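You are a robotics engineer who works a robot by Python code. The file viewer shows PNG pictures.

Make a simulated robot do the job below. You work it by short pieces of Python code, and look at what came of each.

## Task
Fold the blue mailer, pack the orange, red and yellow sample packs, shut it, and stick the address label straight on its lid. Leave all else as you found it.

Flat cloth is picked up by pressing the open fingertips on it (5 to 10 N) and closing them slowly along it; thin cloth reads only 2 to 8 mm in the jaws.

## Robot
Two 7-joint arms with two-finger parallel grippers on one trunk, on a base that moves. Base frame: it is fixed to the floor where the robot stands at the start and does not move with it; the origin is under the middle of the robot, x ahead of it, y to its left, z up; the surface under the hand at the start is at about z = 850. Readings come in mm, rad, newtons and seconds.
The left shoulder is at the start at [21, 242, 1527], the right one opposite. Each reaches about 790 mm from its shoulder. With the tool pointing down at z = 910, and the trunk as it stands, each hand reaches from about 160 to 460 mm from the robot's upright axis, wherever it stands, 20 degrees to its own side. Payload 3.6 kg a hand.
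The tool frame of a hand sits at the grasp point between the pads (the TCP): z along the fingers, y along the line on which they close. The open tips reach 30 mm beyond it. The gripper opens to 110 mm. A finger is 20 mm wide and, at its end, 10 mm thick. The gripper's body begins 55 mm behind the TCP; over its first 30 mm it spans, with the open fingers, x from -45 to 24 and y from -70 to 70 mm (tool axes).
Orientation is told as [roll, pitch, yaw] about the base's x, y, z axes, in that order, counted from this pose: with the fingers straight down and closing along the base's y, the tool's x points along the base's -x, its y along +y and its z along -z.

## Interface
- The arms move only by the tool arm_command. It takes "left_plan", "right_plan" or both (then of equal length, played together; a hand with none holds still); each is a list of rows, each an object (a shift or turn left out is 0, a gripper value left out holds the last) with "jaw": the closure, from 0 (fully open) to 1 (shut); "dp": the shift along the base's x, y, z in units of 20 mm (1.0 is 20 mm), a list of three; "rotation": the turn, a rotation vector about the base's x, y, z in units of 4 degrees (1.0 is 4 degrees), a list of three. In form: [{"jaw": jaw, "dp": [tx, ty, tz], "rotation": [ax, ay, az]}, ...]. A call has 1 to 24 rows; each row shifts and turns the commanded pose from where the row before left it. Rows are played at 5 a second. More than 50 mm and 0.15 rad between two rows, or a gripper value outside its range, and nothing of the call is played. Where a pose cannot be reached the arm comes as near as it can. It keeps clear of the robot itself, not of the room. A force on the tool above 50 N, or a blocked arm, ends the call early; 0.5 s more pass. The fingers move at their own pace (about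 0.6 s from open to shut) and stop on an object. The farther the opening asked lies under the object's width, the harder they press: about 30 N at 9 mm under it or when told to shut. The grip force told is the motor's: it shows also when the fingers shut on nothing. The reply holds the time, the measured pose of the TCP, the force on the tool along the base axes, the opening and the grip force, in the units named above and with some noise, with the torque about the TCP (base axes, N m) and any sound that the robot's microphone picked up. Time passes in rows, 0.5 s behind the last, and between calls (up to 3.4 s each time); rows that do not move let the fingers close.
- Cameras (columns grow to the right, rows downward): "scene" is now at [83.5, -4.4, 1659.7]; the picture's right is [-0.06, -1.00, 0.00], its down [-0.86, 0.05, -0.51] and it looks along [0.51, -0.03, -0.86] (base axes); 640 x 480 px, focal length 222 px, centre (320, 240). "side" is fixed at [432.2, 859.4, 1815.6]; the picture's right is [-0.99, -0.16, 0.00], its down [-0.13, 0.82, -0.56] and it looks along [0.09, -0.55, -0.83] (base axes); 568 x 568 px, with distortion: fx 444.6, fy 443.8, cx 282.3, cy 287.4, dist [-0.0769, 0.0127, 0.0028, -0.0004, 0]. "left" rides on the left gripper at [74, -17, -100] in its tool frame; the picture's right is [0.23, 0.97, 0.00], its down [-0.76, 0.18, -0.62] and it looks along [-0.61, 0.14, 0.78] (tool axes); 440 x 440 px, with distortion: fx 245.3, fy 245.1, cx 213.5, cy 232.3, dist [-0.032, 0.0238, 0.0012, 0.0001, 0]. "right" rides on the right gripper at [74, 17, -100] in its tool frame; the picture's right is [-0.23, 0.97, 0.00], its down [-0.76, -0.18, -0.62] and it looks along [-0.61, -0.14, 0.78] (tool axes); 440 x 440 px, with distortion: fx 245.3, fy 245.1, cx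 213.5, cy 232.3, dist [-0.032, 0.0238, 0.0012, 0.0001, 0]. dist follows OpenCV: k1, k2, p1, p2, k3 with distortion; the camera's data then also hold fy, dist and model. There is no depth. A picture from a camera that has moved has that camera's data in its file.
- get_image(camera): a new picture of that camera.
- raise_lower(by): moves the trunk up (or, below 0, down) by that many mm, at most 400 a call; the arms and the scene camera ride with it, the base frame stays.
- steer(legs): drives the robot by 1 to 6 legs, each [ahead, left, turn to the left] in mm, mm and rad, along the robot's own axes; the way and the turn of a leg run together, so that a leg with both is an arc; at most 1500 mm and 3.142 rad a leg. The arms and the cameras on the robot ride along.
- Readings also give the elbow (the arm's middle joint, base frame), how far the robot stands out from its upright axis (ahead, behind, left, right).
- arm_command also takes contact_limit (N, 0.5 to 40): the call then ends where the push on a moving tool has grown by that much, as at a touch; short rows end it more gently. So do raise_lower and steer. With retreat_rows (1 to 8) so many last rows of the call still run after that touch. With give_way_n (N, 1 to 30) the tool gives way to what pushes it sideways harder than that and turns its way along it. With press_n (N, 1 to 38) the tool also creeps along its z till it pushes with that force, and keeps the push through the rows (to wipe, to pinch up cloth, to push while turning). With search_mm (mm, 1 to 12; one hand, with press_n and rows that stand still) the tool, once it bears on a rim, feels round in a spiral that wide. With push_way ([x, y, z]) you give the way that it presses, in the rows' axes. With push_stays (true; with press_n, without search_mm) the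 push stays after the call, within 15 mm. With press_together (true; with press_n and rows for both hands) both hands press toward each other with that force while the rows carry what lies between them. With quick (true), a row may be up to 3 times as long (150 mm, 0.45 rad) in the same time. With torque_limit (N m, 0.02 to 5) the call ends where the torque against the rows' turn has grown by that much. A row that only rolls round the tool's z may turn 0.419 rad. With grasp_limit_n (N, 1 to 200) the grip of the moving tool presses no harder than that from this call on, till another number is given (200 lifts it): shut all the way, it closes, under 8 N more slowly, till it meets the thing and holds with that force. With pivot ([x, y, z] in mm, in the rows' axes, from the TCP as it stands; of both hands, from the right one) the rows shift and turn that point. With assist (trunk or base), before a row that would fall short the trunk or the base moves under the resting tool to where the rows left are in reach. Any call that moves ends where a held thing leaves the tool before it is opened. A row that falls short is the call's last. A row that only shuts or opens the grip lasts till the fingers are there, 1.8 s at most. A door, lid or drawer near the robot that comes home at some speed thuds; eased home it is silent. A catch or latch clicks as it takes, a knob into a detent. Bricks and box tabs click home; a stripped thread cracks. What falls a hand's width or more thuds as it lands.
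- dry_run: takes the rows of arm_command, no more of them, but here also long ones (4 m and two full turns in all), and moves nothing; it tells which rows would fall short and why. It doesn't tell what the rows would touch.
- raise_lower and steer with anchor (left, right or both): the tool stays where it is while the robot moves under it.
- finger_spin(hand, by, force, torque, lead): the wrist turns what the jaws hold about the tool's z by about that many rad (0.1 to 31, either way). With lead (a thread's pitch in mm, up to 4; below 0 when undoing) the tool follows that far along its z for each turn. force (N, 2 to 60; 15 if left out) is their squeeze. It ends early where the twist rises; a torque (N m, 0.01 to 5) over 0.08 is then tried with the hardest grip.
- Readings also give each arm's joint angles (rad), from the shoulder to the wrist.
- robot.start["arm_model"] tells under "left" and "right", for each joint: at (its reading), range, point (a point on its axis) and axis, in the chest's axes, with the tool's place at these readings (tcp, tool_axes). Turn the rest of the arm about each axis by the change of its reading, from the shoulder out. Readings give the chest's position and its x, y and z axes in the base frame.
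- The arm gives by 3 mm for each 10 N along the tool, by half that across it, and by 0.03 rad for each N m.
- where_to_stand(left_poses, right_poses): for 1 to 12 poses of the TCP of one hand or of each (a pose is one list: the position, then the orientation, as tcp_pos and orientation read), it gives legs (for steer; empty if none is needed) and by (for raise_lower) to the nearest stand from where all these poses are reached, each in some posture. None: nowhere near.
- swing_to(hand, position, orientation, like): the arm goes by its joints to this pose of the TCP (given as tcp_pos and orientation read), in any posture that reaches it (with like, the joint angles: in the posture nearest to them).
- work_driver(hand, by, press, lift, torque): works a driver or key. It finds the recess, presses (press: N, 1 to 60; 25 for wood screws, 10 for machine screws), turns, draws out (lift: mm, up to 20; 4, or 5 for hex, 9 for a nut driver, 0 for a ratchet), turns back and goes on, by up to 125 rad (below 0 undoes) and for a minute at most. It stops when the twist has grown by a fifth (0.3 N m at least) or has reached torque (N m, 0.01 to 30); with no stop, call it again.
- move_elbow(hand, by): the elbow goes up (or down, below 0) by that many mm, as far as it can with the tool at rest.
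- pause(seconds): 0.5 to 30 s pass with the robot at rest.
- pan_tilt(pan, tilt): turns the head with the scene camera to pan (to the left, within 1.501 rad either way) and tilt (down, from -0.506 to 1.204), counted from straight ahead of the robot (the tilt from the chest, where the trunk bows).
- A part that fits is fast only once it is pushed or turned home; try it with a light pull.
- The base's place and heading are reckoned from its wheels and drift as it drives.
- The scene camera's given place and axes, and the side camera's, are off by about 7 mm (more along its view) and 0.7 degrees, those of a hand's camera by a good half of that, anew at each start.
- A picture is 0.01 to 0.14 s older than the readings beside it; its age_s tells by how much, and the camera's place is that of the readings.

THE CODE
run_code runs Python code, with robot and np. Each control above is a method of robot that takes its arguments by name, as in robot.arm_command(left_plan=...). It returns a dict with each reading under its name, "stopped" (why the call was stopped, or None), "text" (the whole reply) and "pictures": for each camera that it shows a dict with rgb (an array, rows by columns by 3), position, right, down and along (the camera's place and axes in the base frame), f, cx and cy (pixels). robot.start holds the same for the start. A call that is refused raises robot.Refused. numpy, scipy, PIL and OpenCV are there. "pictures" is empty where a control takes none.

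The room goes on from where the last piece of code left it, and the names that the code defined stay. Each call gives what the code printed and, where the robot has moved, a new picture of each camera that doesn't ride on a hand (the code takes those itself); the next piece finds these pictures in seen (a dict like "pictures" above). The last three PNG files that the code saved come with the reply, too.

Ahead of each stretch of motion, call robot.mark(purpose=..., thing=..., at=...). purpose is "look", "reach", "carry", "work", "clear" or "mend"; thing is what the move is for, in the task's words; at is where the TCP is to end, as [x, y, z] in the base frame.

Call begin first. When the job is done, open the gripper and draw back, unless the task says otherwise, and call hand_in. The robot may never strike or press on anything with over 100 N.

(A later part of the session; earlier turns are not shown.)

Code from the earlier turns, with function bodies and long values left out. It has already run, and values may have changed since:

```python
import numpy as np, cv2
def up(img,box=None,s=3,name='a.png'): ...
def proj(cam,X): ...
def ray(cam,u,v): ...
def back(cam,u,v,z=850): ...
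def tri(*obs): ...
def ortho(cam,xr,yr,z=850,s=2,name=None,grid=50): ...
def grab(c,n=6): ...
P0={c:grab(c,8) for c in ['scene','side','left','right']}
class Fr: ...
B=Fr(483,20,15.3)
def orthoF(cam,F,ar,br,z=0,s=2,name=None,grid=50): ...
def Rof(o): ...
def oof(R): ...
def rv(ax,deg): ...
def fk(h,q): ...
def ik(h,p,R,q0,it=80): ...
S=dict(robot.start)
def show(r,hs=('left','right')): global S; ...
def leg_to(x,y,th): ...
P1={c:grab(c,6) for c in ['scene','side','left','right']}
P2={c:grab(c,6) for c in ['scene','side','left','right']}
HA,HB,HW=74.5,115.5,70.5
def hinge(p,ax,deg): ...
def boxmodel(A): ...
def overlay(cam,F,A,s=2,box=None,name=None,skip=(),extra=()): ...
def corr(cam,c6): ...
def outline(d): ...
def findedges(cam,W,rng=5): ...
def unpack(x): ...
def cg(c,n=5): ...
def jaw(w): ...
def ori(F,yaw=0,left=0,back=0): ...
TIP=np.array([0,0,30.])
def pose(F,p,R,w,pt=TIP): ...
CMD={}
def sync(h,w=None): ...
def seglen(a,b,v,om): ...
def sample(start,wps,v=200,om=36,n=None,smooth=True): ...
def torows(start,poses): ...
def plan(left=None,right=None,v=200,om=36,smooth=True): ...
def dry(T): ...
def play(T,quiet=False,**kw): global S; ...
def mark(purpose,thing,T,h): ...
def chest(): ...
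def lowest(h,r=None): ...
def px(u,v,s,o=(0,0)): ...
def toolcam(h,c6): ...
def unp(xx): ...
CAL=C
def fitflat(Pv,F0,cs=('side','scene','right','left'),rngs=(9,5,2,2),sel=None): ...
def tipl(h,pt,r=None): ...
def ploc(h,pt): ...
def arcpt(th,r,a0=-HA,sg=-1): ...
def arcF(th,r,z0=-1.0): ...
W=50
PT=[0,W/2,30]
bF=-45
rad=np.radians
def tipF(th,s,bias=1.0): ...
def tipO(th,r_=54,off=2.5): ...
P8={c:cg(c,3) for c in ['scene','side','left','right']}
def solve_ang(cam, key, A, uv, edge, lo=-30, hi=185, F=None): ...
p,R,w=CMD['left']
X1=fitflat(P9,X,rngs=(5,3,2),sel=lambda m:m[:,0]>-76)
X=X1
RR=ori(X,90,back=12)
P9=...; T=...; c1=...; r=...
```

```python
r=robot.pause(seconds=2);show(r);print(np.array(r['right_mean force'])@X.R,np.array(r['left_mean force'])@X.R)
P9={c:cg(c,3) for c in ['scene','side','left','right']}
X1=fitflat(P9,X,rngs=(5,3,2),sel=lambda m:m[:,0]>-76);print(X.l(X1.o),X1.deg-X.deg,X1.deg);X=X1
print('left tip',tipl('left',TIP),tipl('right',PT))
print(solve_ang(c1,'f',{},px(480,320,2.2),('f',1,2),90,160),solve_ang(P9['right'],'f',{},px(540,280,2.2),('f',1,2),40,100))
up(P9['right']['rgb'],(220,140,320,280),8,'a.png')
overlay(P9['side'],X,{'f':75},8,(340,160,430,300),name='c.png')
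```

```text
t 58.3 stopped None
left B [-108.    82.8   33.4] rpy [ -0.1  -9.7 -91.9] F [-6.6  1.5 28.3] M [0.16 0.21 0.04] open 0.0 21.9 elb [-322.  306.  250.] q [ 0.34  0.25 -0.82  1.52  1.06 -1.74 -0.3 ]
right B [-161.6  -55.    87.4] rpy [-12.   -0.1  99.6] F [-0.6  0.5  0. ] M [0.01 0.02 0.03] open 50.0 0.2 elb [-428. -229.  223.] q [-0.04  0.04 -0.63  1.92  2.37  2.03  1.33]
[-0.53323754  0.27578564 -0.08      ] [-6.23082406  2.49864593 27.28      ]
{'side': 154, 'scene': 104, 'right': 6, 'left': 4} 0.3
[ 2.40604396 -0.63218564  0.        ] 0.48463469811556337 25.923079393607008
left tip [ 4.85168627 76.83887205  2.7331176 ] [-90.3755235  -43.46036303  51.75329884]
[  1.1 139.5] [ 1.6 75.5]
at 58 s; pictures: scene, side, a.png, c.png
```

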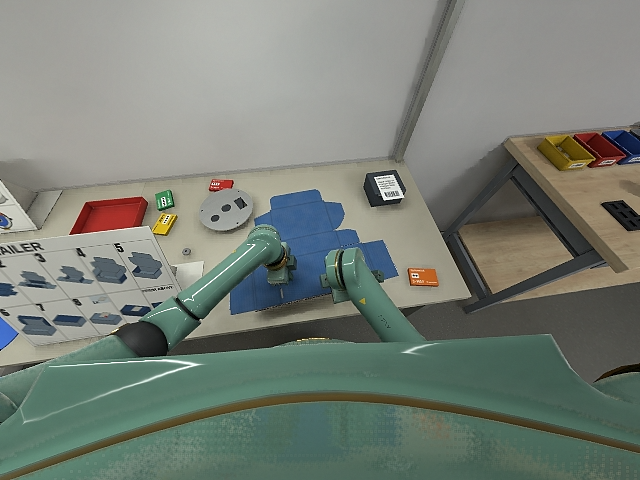

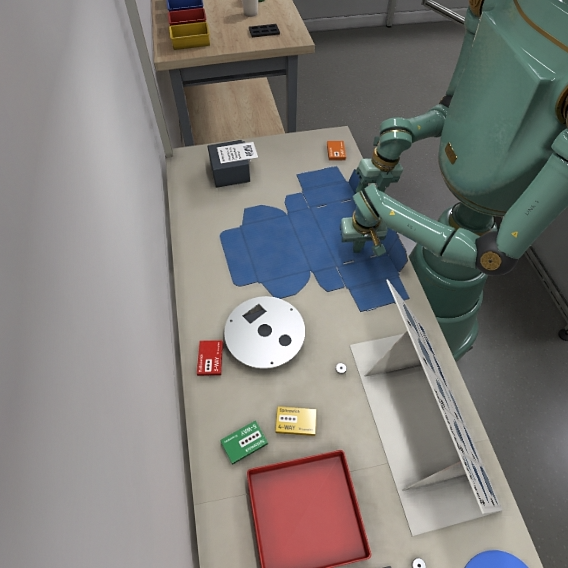

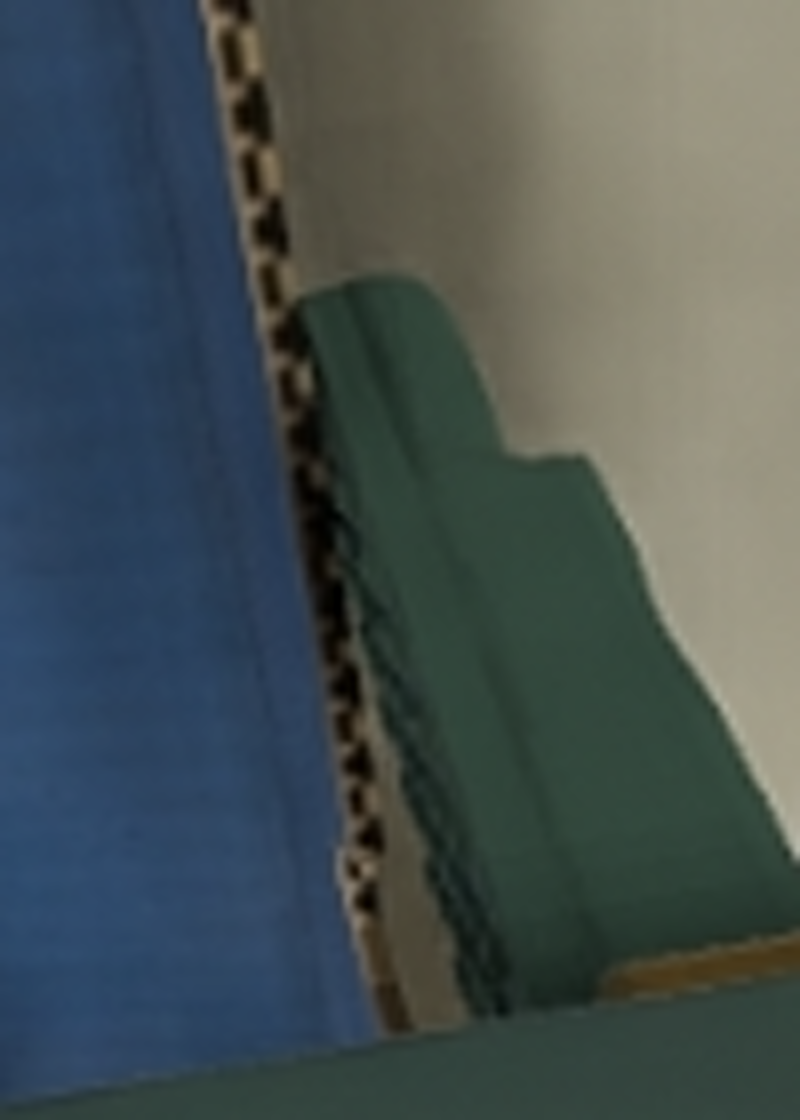

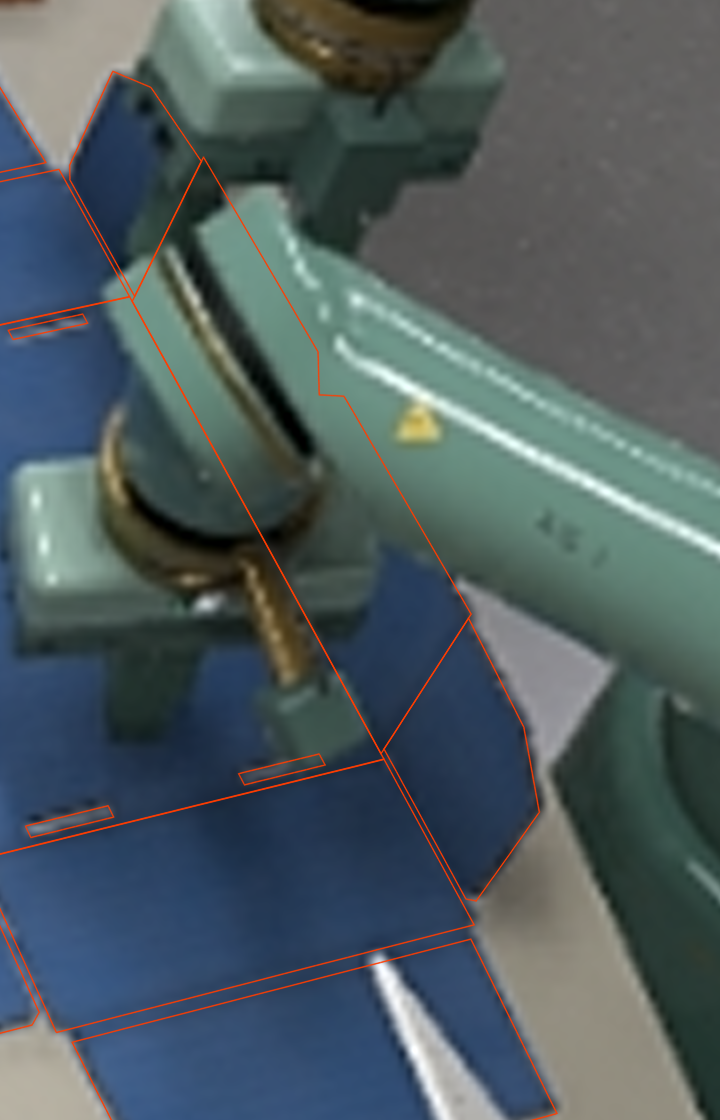

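```python
r=robot.pause(seconds=6);print(np.array(r['right_mean force'])@X.R)
S=r;sync('left',0);p,R,w=CMD['left']
RL=ori(X,-95,left=10)
T=plan(left=[pose(X,[6,76,10],R,0),pose(X,[30,73,14],RL,0),pose(X,[44,70,6],RL,0),pose(X,[44,70,3.5],RL,0)],v=70)
mark('reach','blue mailer',T,'left');r=play(T)
r=robot.arm_command(left_plan=[{'dp':[0,0,0]}]*3,press_n=26,push_way=[0,0,-1],push_stays=True);show(r)
r=robot.pause(seconds=3);print(np.array(r['right_mean force'])@X.R)
P9={c:cg(c,3) for c in ['scene','side','left','right']}
X1=fitflat(P9,X,rngs=(6,4,2),sel=lambda m:m[:,0]>-76);print(X.l(X1.o),X1.deg-X.deg,X1.deg);X=X1
print('left tip',tipl('left',TIP),tipl('right',PT))
overlay(P9['right'],X,{'f':70},2.2,name='b.png')
overlay(P9['side'],X,{'f':70},8,(340,160,430,300),name='c.png')
```

```text
[-0.1317883   0.18636481 -0.06      ]
t 65.5 stopped None
left B [-68.7  84.3  34.5] rpy [  1.  -10.2 -84.6] F [-8.7  4.1 25.1] M [0.24 0.31 0.04] open 0.0 21.0 elb [-301.  292.  256.] q [ 0.41  0.21 -0.78  1.4   1.03 -1.68 -0.27]
right B [-161.9  -54.8   87.6] rpy [-12.   -0.1  99.7] F [-1.6 -0.4  0. ] M [-0.02 -0.01 -0.01] open 50.0 0.0 elb [-428. -229.  223.] q [-0.04  0.04 -0.63  1.92  2.37  2.03  1.33]
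  > left joints allow a turn about the tool's z of: [2.967, -1.92]
  left meas-cmd [0.7 0.9 0.4] [-0.2 -0.2 -0.1]
t 66.3 stopped None
left B [-68.7  84.3  34.4] rpy [  1.  -10.1 -84.6] F [-10.2   4.   27.1] M [0.21 0.33 0.07] open 0.0 21.8 elb [-300.  292.  254.] q [ 0.41  0.2  -0.79  1.4   1.03 -1.68 -0.27]
right B [-162.   -54.8   87.6] rpy [-12.1  -0.1  99.7] F [ 0.7 -0.8 -0.1] M [ 0.   -0.02  0.  ] open 50.0 0.1 elb [-428. -229.  223.] q [-0.04  0.04 -0.63  1.92  2.37  2.03  1.33]
  > left joints allow a turn about the tool's z of: [2.967, -2.094]
[0.19485756 0.17213521 0.03      ]
{'side': 141, 'scene': 99, 'right': 13, 'left': 0} 0.26
[22.30818635 -5.97859214  0.        ] -1.6200414543688026 24.303037939238205
left tip [20.43818894 77.28522846  3.77393315] [-111.83290326  -40.43219412   51.91697404]
at 69 s; pictures: scene, side, b.png, c.png
```

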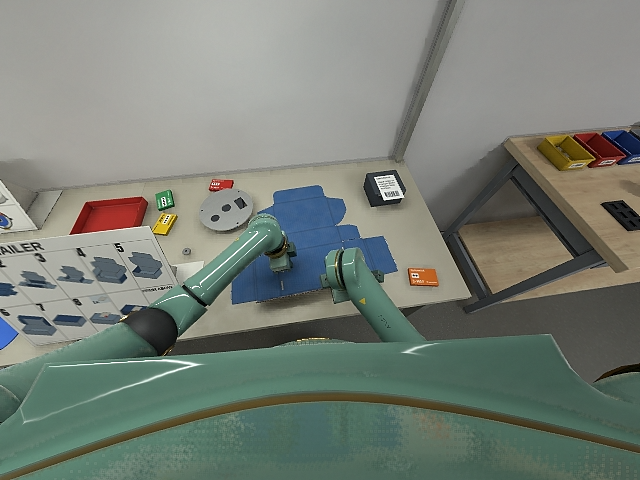

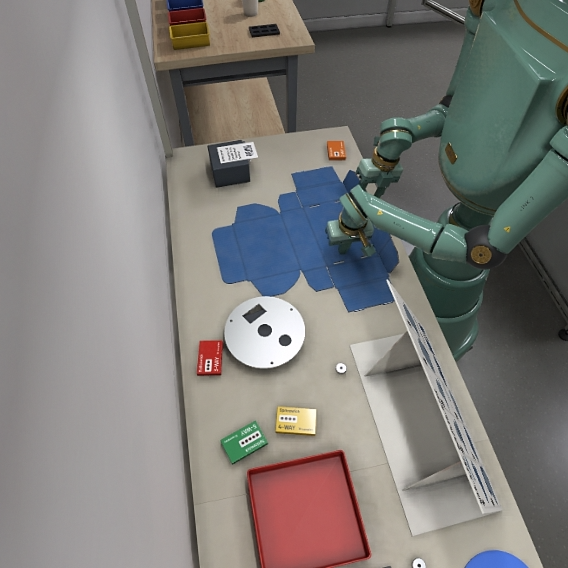

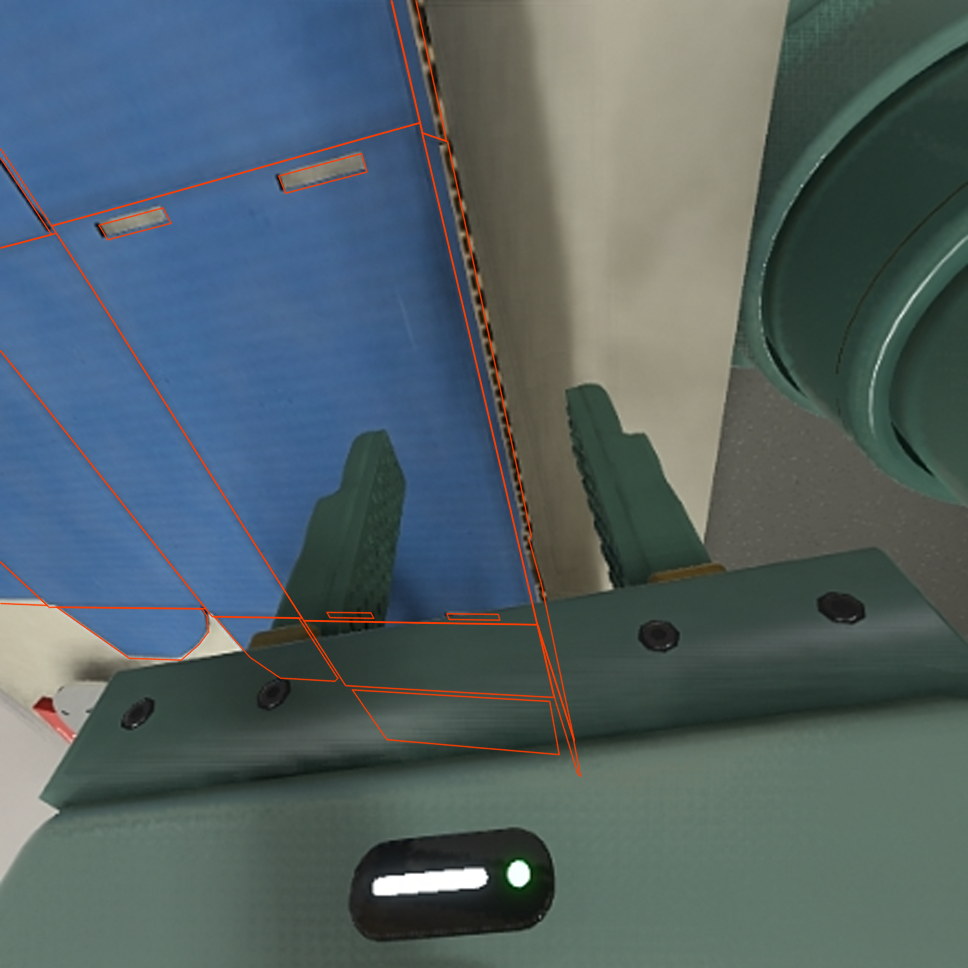

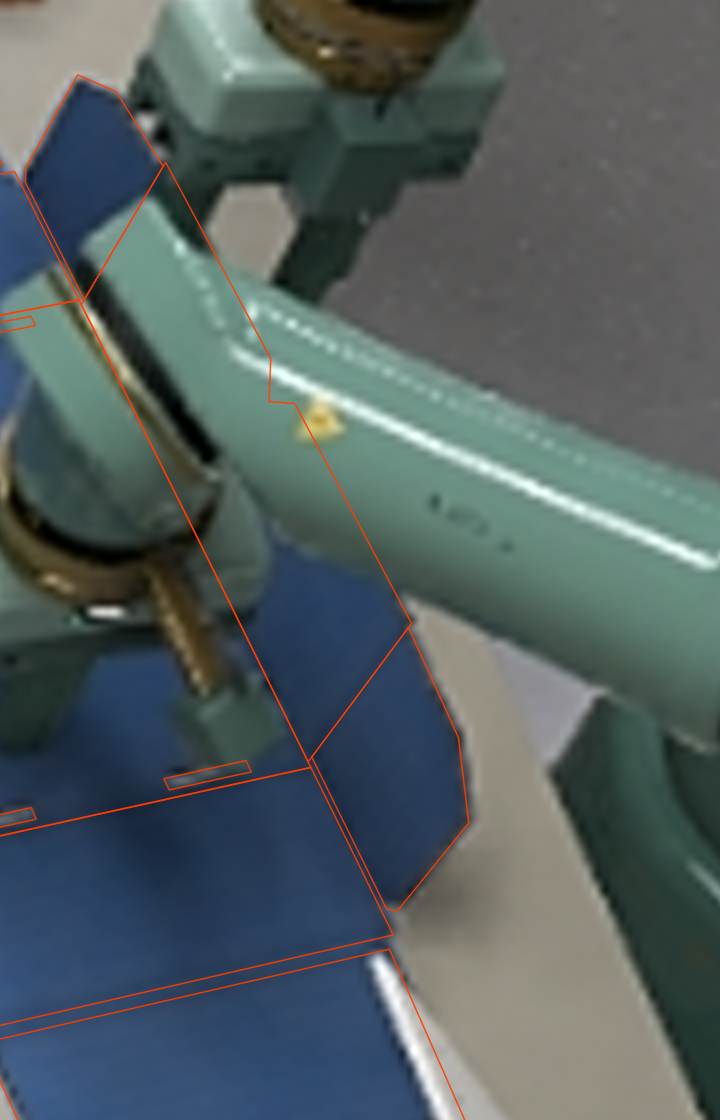

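```python
RR=ori(X,90,back=10)
def tipO(th,r_=54,off=2.2): 
    extra=0 if th<150 else (th-150)/25*1.2
    return [-HA-r_*np.cos(rad(th))-off*np.sin(rad(th)),bF,r_*np.sin(rad(th))-off*np.cos(rad(th))+0.3+extra]
T={'right':[pose(X,[-104,-42,51],RR,W,PT)]+[pose(X,tipO(t),RR,W,PT) for t in (72,90,110,130,148,162,171,176,176,176)]}
if dry(T):
    mark('work','blue mailer',T,'right');r=play(T);print(np.array(r['right_mean force'])@X.R,tipl('right',PT))
    c1=cg('right',2)
    r=robot.pause(seconds=2);print(np.array(r['right_mean force'])@X.R)
    T={'right':[pose(X,tipO(t),RR,W,PT) for t in (168,152,132,112,94,82,75)]}
    r=play(T)
    P9={c:cg(c,3) for c in ['scene','side','left','right']}
    X1=fitflat(P9,X,rngs=(5,3,2),sel=lambda m:m[:,0]>-76);print(X.l(X1.o),X1.deg-X.deg,X1.deg);X=X1
    overlay(c1,X,{'f':174},2.2,name='a.png');overlay(P9['right'],X,{'f':87},2.2,name='b.png');overlay(P9['side'],X,{'f':87},8,(340,160,430,300),name='c.png')
```

```text
11 rows: every row is in reach
t 71.6 stopped stopped in row 10 (right hand): the force on the tool passed its limit at 51 N (the readings are from after the stop); the commanded pose is now the measured one
left B [-61.4  84.6  33.2] rpy [  1.3 -10.2 -84.5] F [5.  0.9 4.3] M [-0.   -0.12 -0.02] open 0.0 21.3 elb [-301.  294.  256.] q [ 0.42  0.21 -0.78  1.39  1.03 -1.68 -0.27]
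right B [-67.5 -43.4  62. ] rpy [-7.1 -0.1 99.1] F [ 1.1 -0.3  8.7] M [-0.08  0.22  0.02] open 54.5 0.1 elb [-342. -198.  236.] q [ 0.25 -0.08 -0.53  1.48  2.51  1.95  1.31]
  > right joints allow a turn about the tool's z of: [0.0, -4.538]
  > stops so far: 1, the hardest at 51 N
  > stopped in row 10 (right hand): the force on the tool passed its limit at 51 N (the readings are from after the stop); the commanded pose is now the measured one
  right meas-cmd [0. 0. 0.] [0. 0. 0.]
Traceback (most recent call last):
  File "code30", line 8, in <module>
    mark('work','blue mailer',T,'right');r=play(T);print(np.array(r['right_mean force'])@X.R,tipl('right',PT))
                                                                  ~^^^^^^^^^^^^^^^^^^^^
KeyError: 'right_mean force'
at 72 s; hardest force stop 51 N; pictures: scene, side
```

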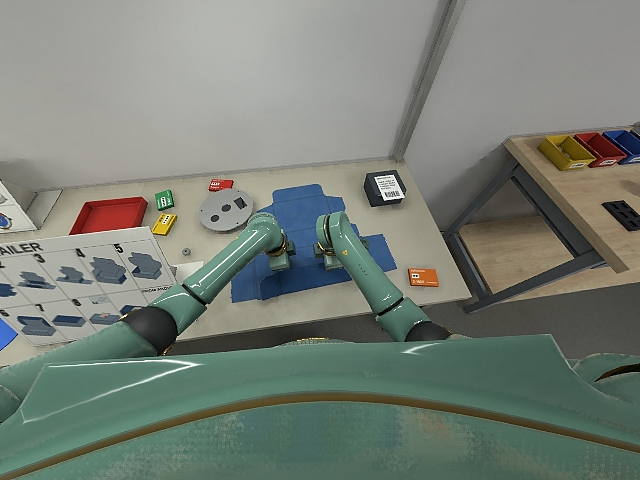

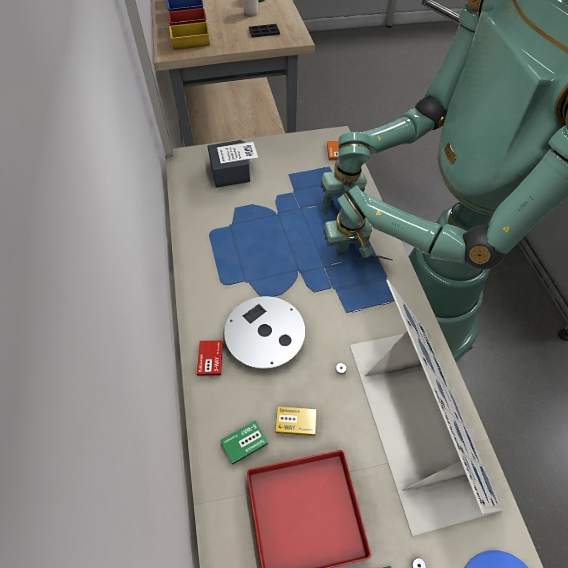

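```python
P10={c:cg(c,3) for c in ['scene','side','left','right']}
X1=fitflat(P10,X,rngs=(6,3,2),sel=lambda m:m[:,0]>0);print(X.l(X1.o),X1.deg-X.deg,X1.deg);X=X1
print('left tip',tipl('left',TIP),tipl('right',[0,S['right_opening']/2,30]))
overlay(P10['right'],X,{'f':150},2.2,name='a.png');overlay(P10['left'],X,{'f':150},2.2,name='b.png');up(P10['side']['rgb'],(270,150,420,320),7,name='c.png')
```

```text
{'side': 109, 'scene': 53, 'right': 0, 'left': 0} 0.4
[ 7.18384871 -0.01938263  0.        ] 0.4022794285236202 24.705317367761825
left tip [21.19651679 76.2161064   2.58685799] [-29.45907634 -43.55976647  27.7657203 ]
at 72 s; pictures: a.png, b.png, c.png
```

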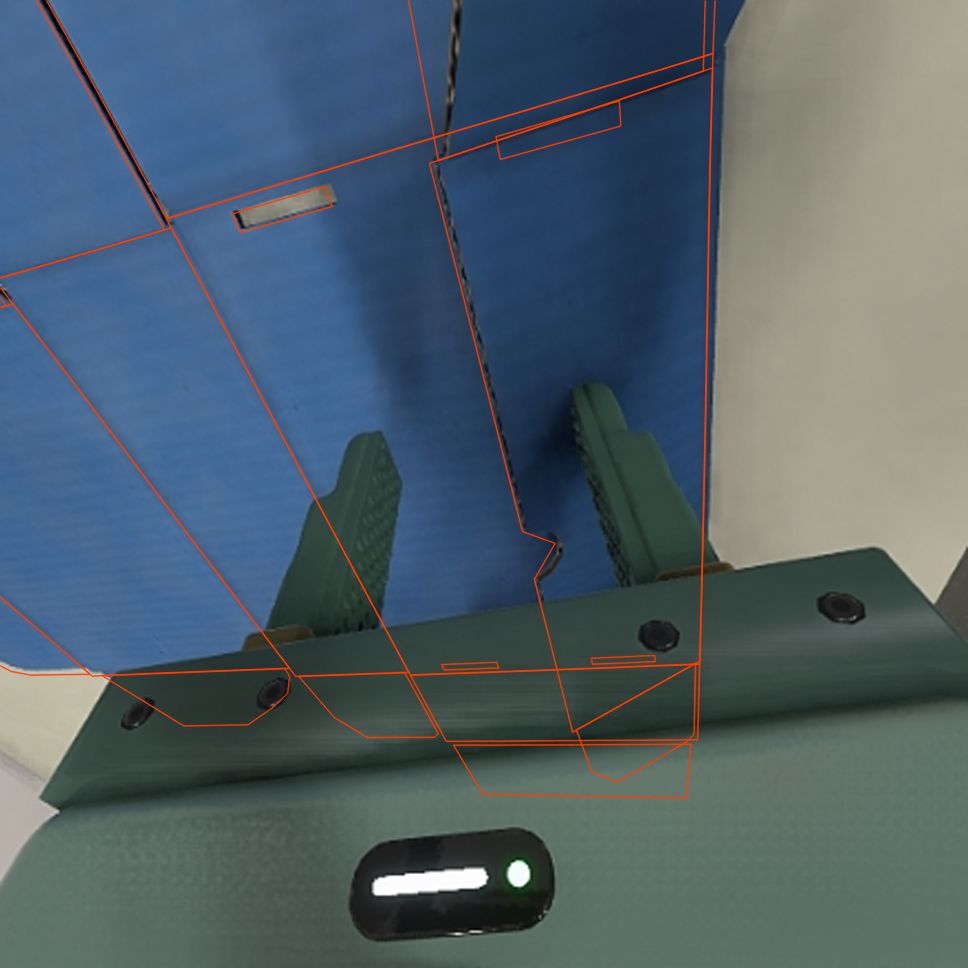

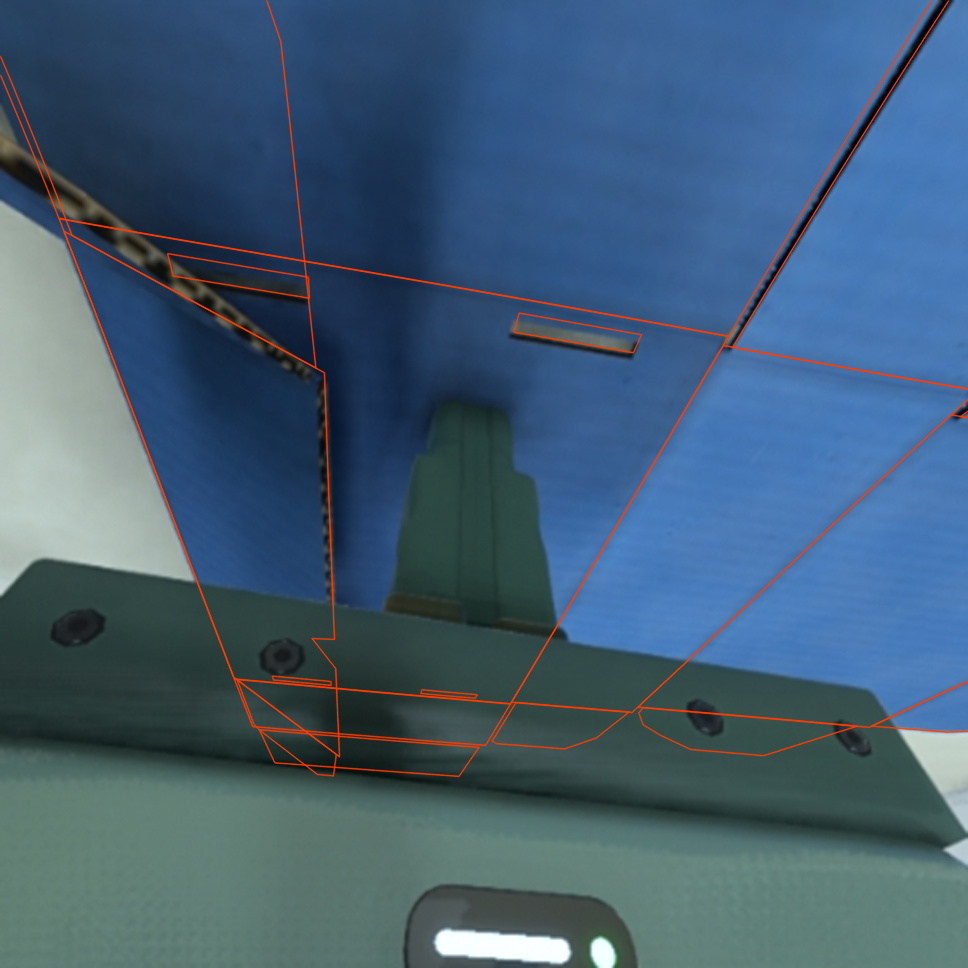

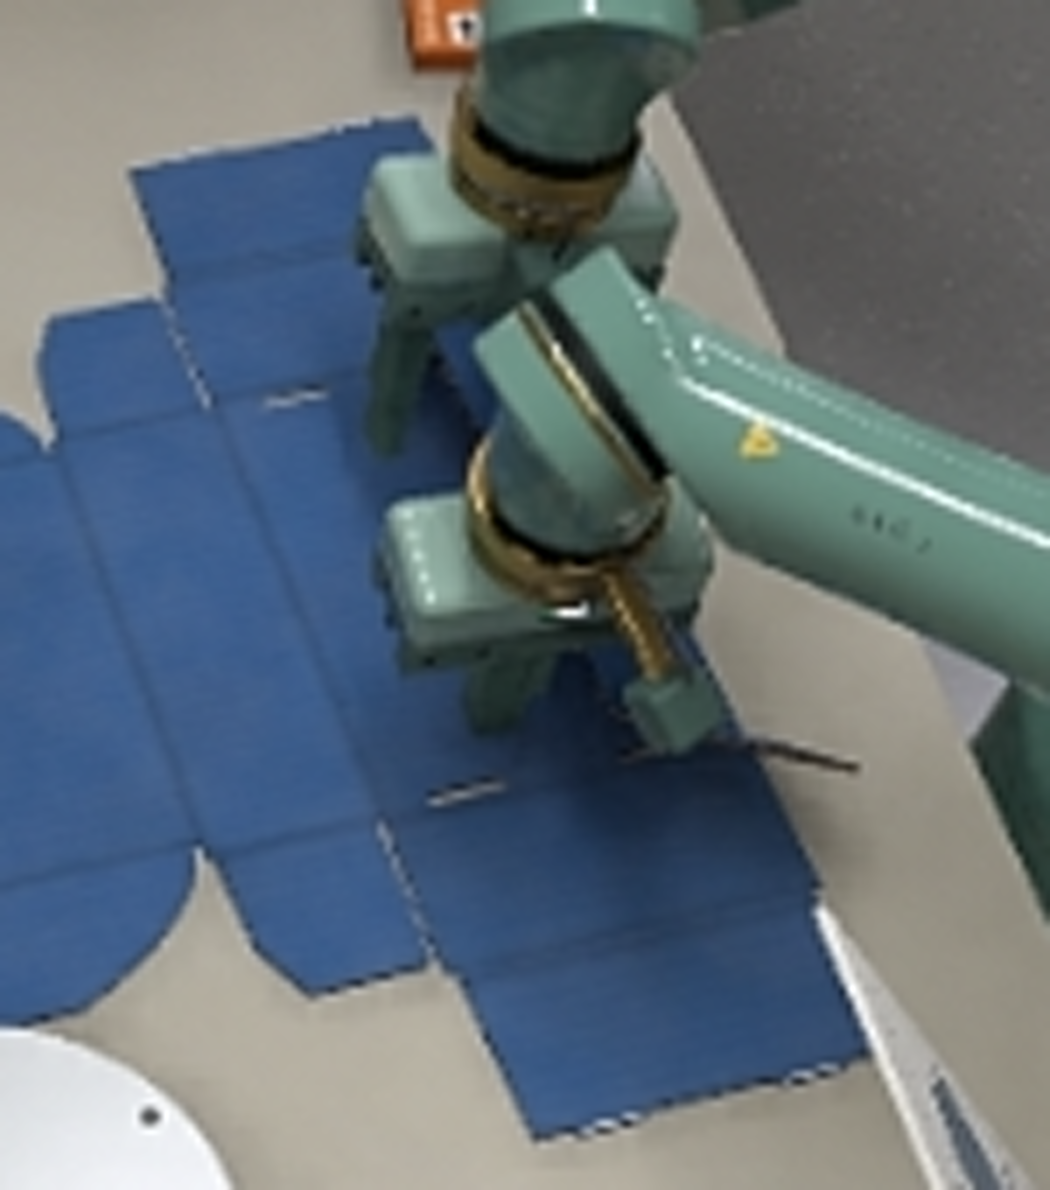

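```python
r=robot.arm_command(left_plan=[{'dp':[0,0,0]}]*2,press_n=20,push_way=[0,0,-1],push_stays=True);S=r
sync('right',50);RR=ori(X,90,back=10)
T={'right':[pose(X,tipO(t),RR,W,PT) for t in (146,134,118,102,88,78,70,66)]}
mark('clear','blue mailer',T,'right');r=play(T)
P9={c:cg(c,3) for c in ['scene','side','left','right']}
X1=fitflat(P9,X,rngs=(5,3,2),sel=lambda m:m[:,0]>-76);print(X.l(X1.o),X1.deg-X.deg,X1.deg);X=X1
overlay(P9['left'],X,{'f':80},2.2,name='a.png');overlay(P9['right'],X,{'f':80},2.2,name='b.png');overlay(P9['side'],X,{'f':80},8,(320,160,430,300),name='c.png')
```

```text
t 75.2 stopped None
left B [-61.8  84.2  33.9] rpy [  1.7 -10.  -84.5] F [-0.3  3.3 21.3] M [ 0.21  0.04 -0.01] open 0.0 21.5 elb [-299.  291.  257.] q [ 0.42  0.2  -0.78  1.39  1.02 -1.67 -0.28]
right B [-139.7  -58.3   79.6] rpy [-10.1   0.3  99.1] F [ 0.5 -0.5 -0.2] M [-0.03  0.02  0.01] open 50.3 0.1 elb [-405. -226.  226.] q [ 0.04  0.03 -0.61  1.83  2.41  2.05  1.33]
  > right joints allow a turn about the tool's z of: [0.349, -4.887]
  > stops so far: 1, the hardest at 51 N
  right meas-cmd [-0.4 -1.7 -4.1] [-0.3 -0.1 -0.3]
{'side': 152, 'scene': 98, 'right': 6, 'left': 0} 0.4
[ 0.31320365 -0.06174442  0.        ] -0.042315305399849734 24.663002062361976
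at 75 s; pictures: scene, side, a.png, b.png, c.png
```

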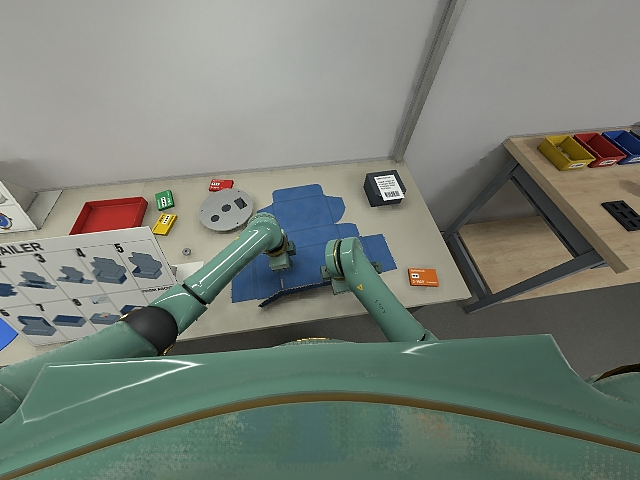

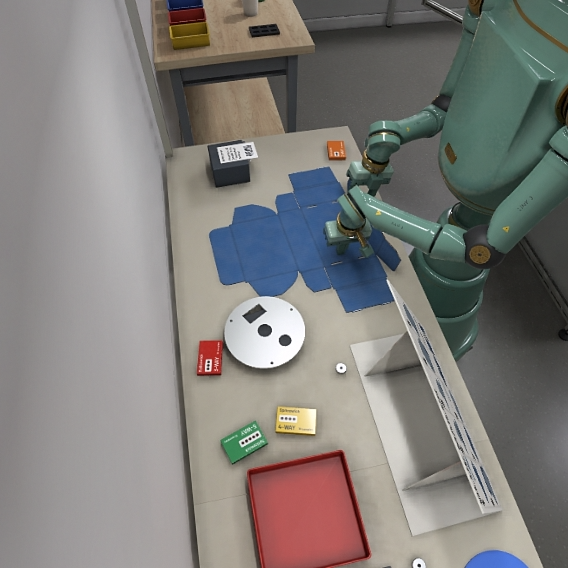

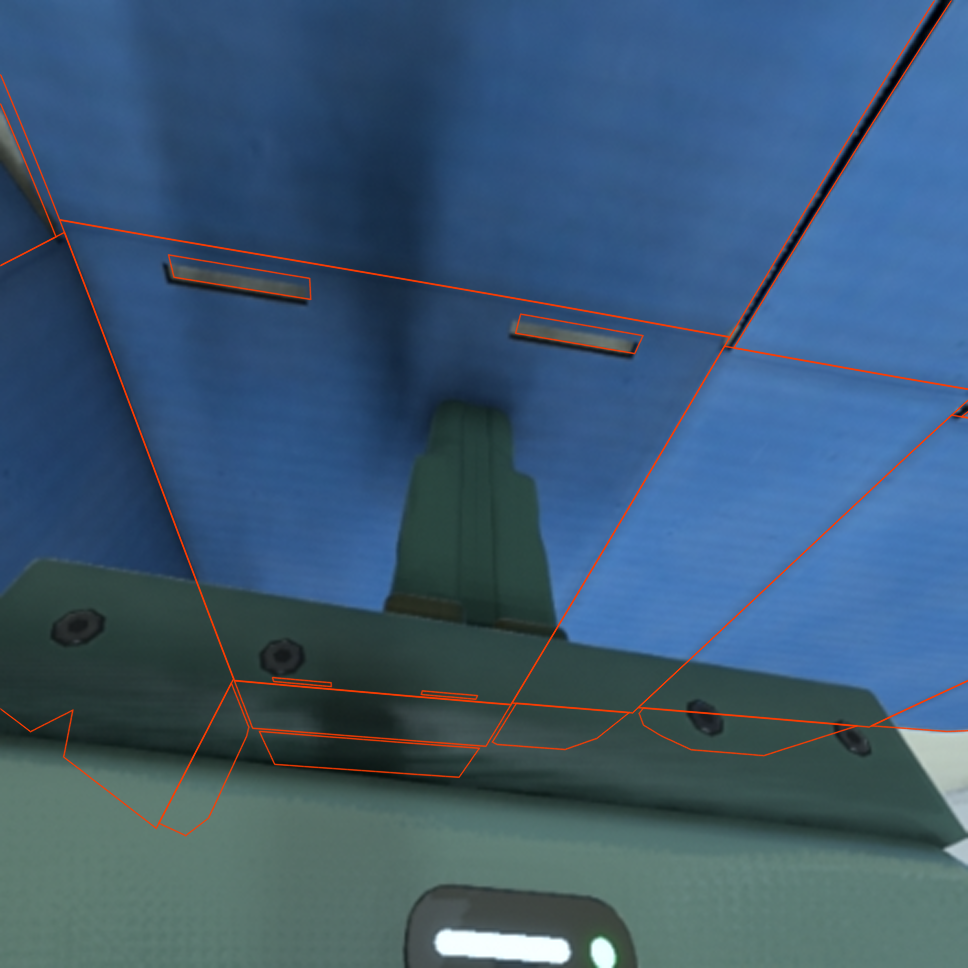

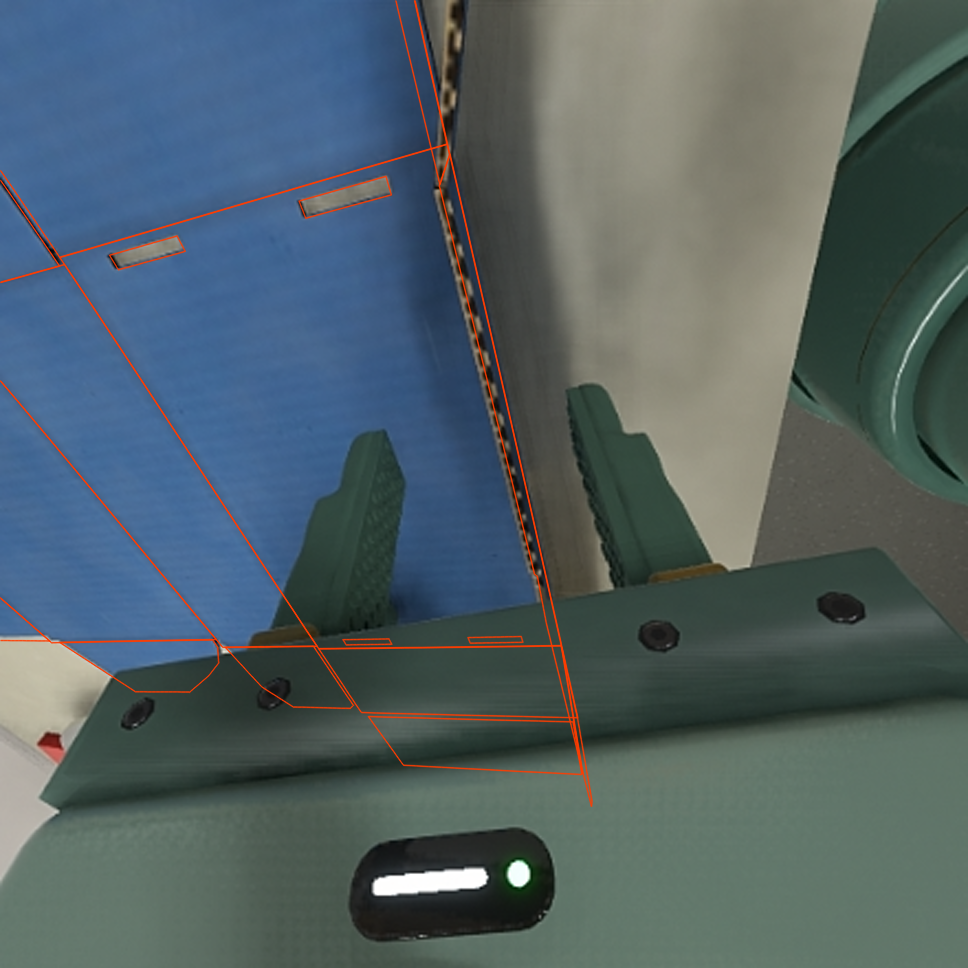

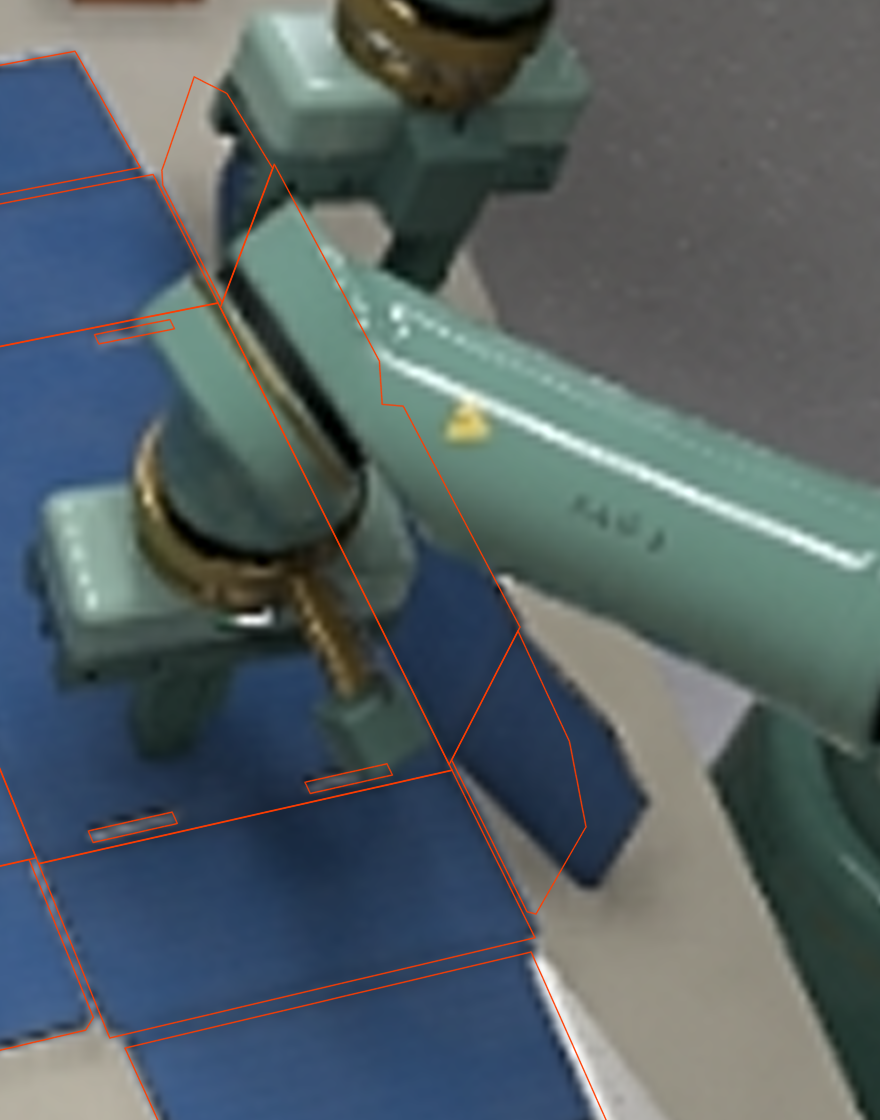

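```python
C0={c:corr(P0[c],CAL[c]) for c in P0};C2={c:corr(P2[c],CAL[c]) for c in P2};C1={c:corr(P1[c],CAL[c]) for c in P1}
up(C0['side']['rgb'],(195,125,275,195),12,'a.png');up(P9['scene']['rgb'],(350,160,450,300),8,'b.png');up(C0['right']['rgb'],(110,60,330,290),4.5,'c.png')
print(B.l(X.o),X.deg)
```

```text
[-68.326883     0.69943268   1.0942935 ] 24.663002062361976
at 75 s; pictures: a.png, b.png, c.png
```

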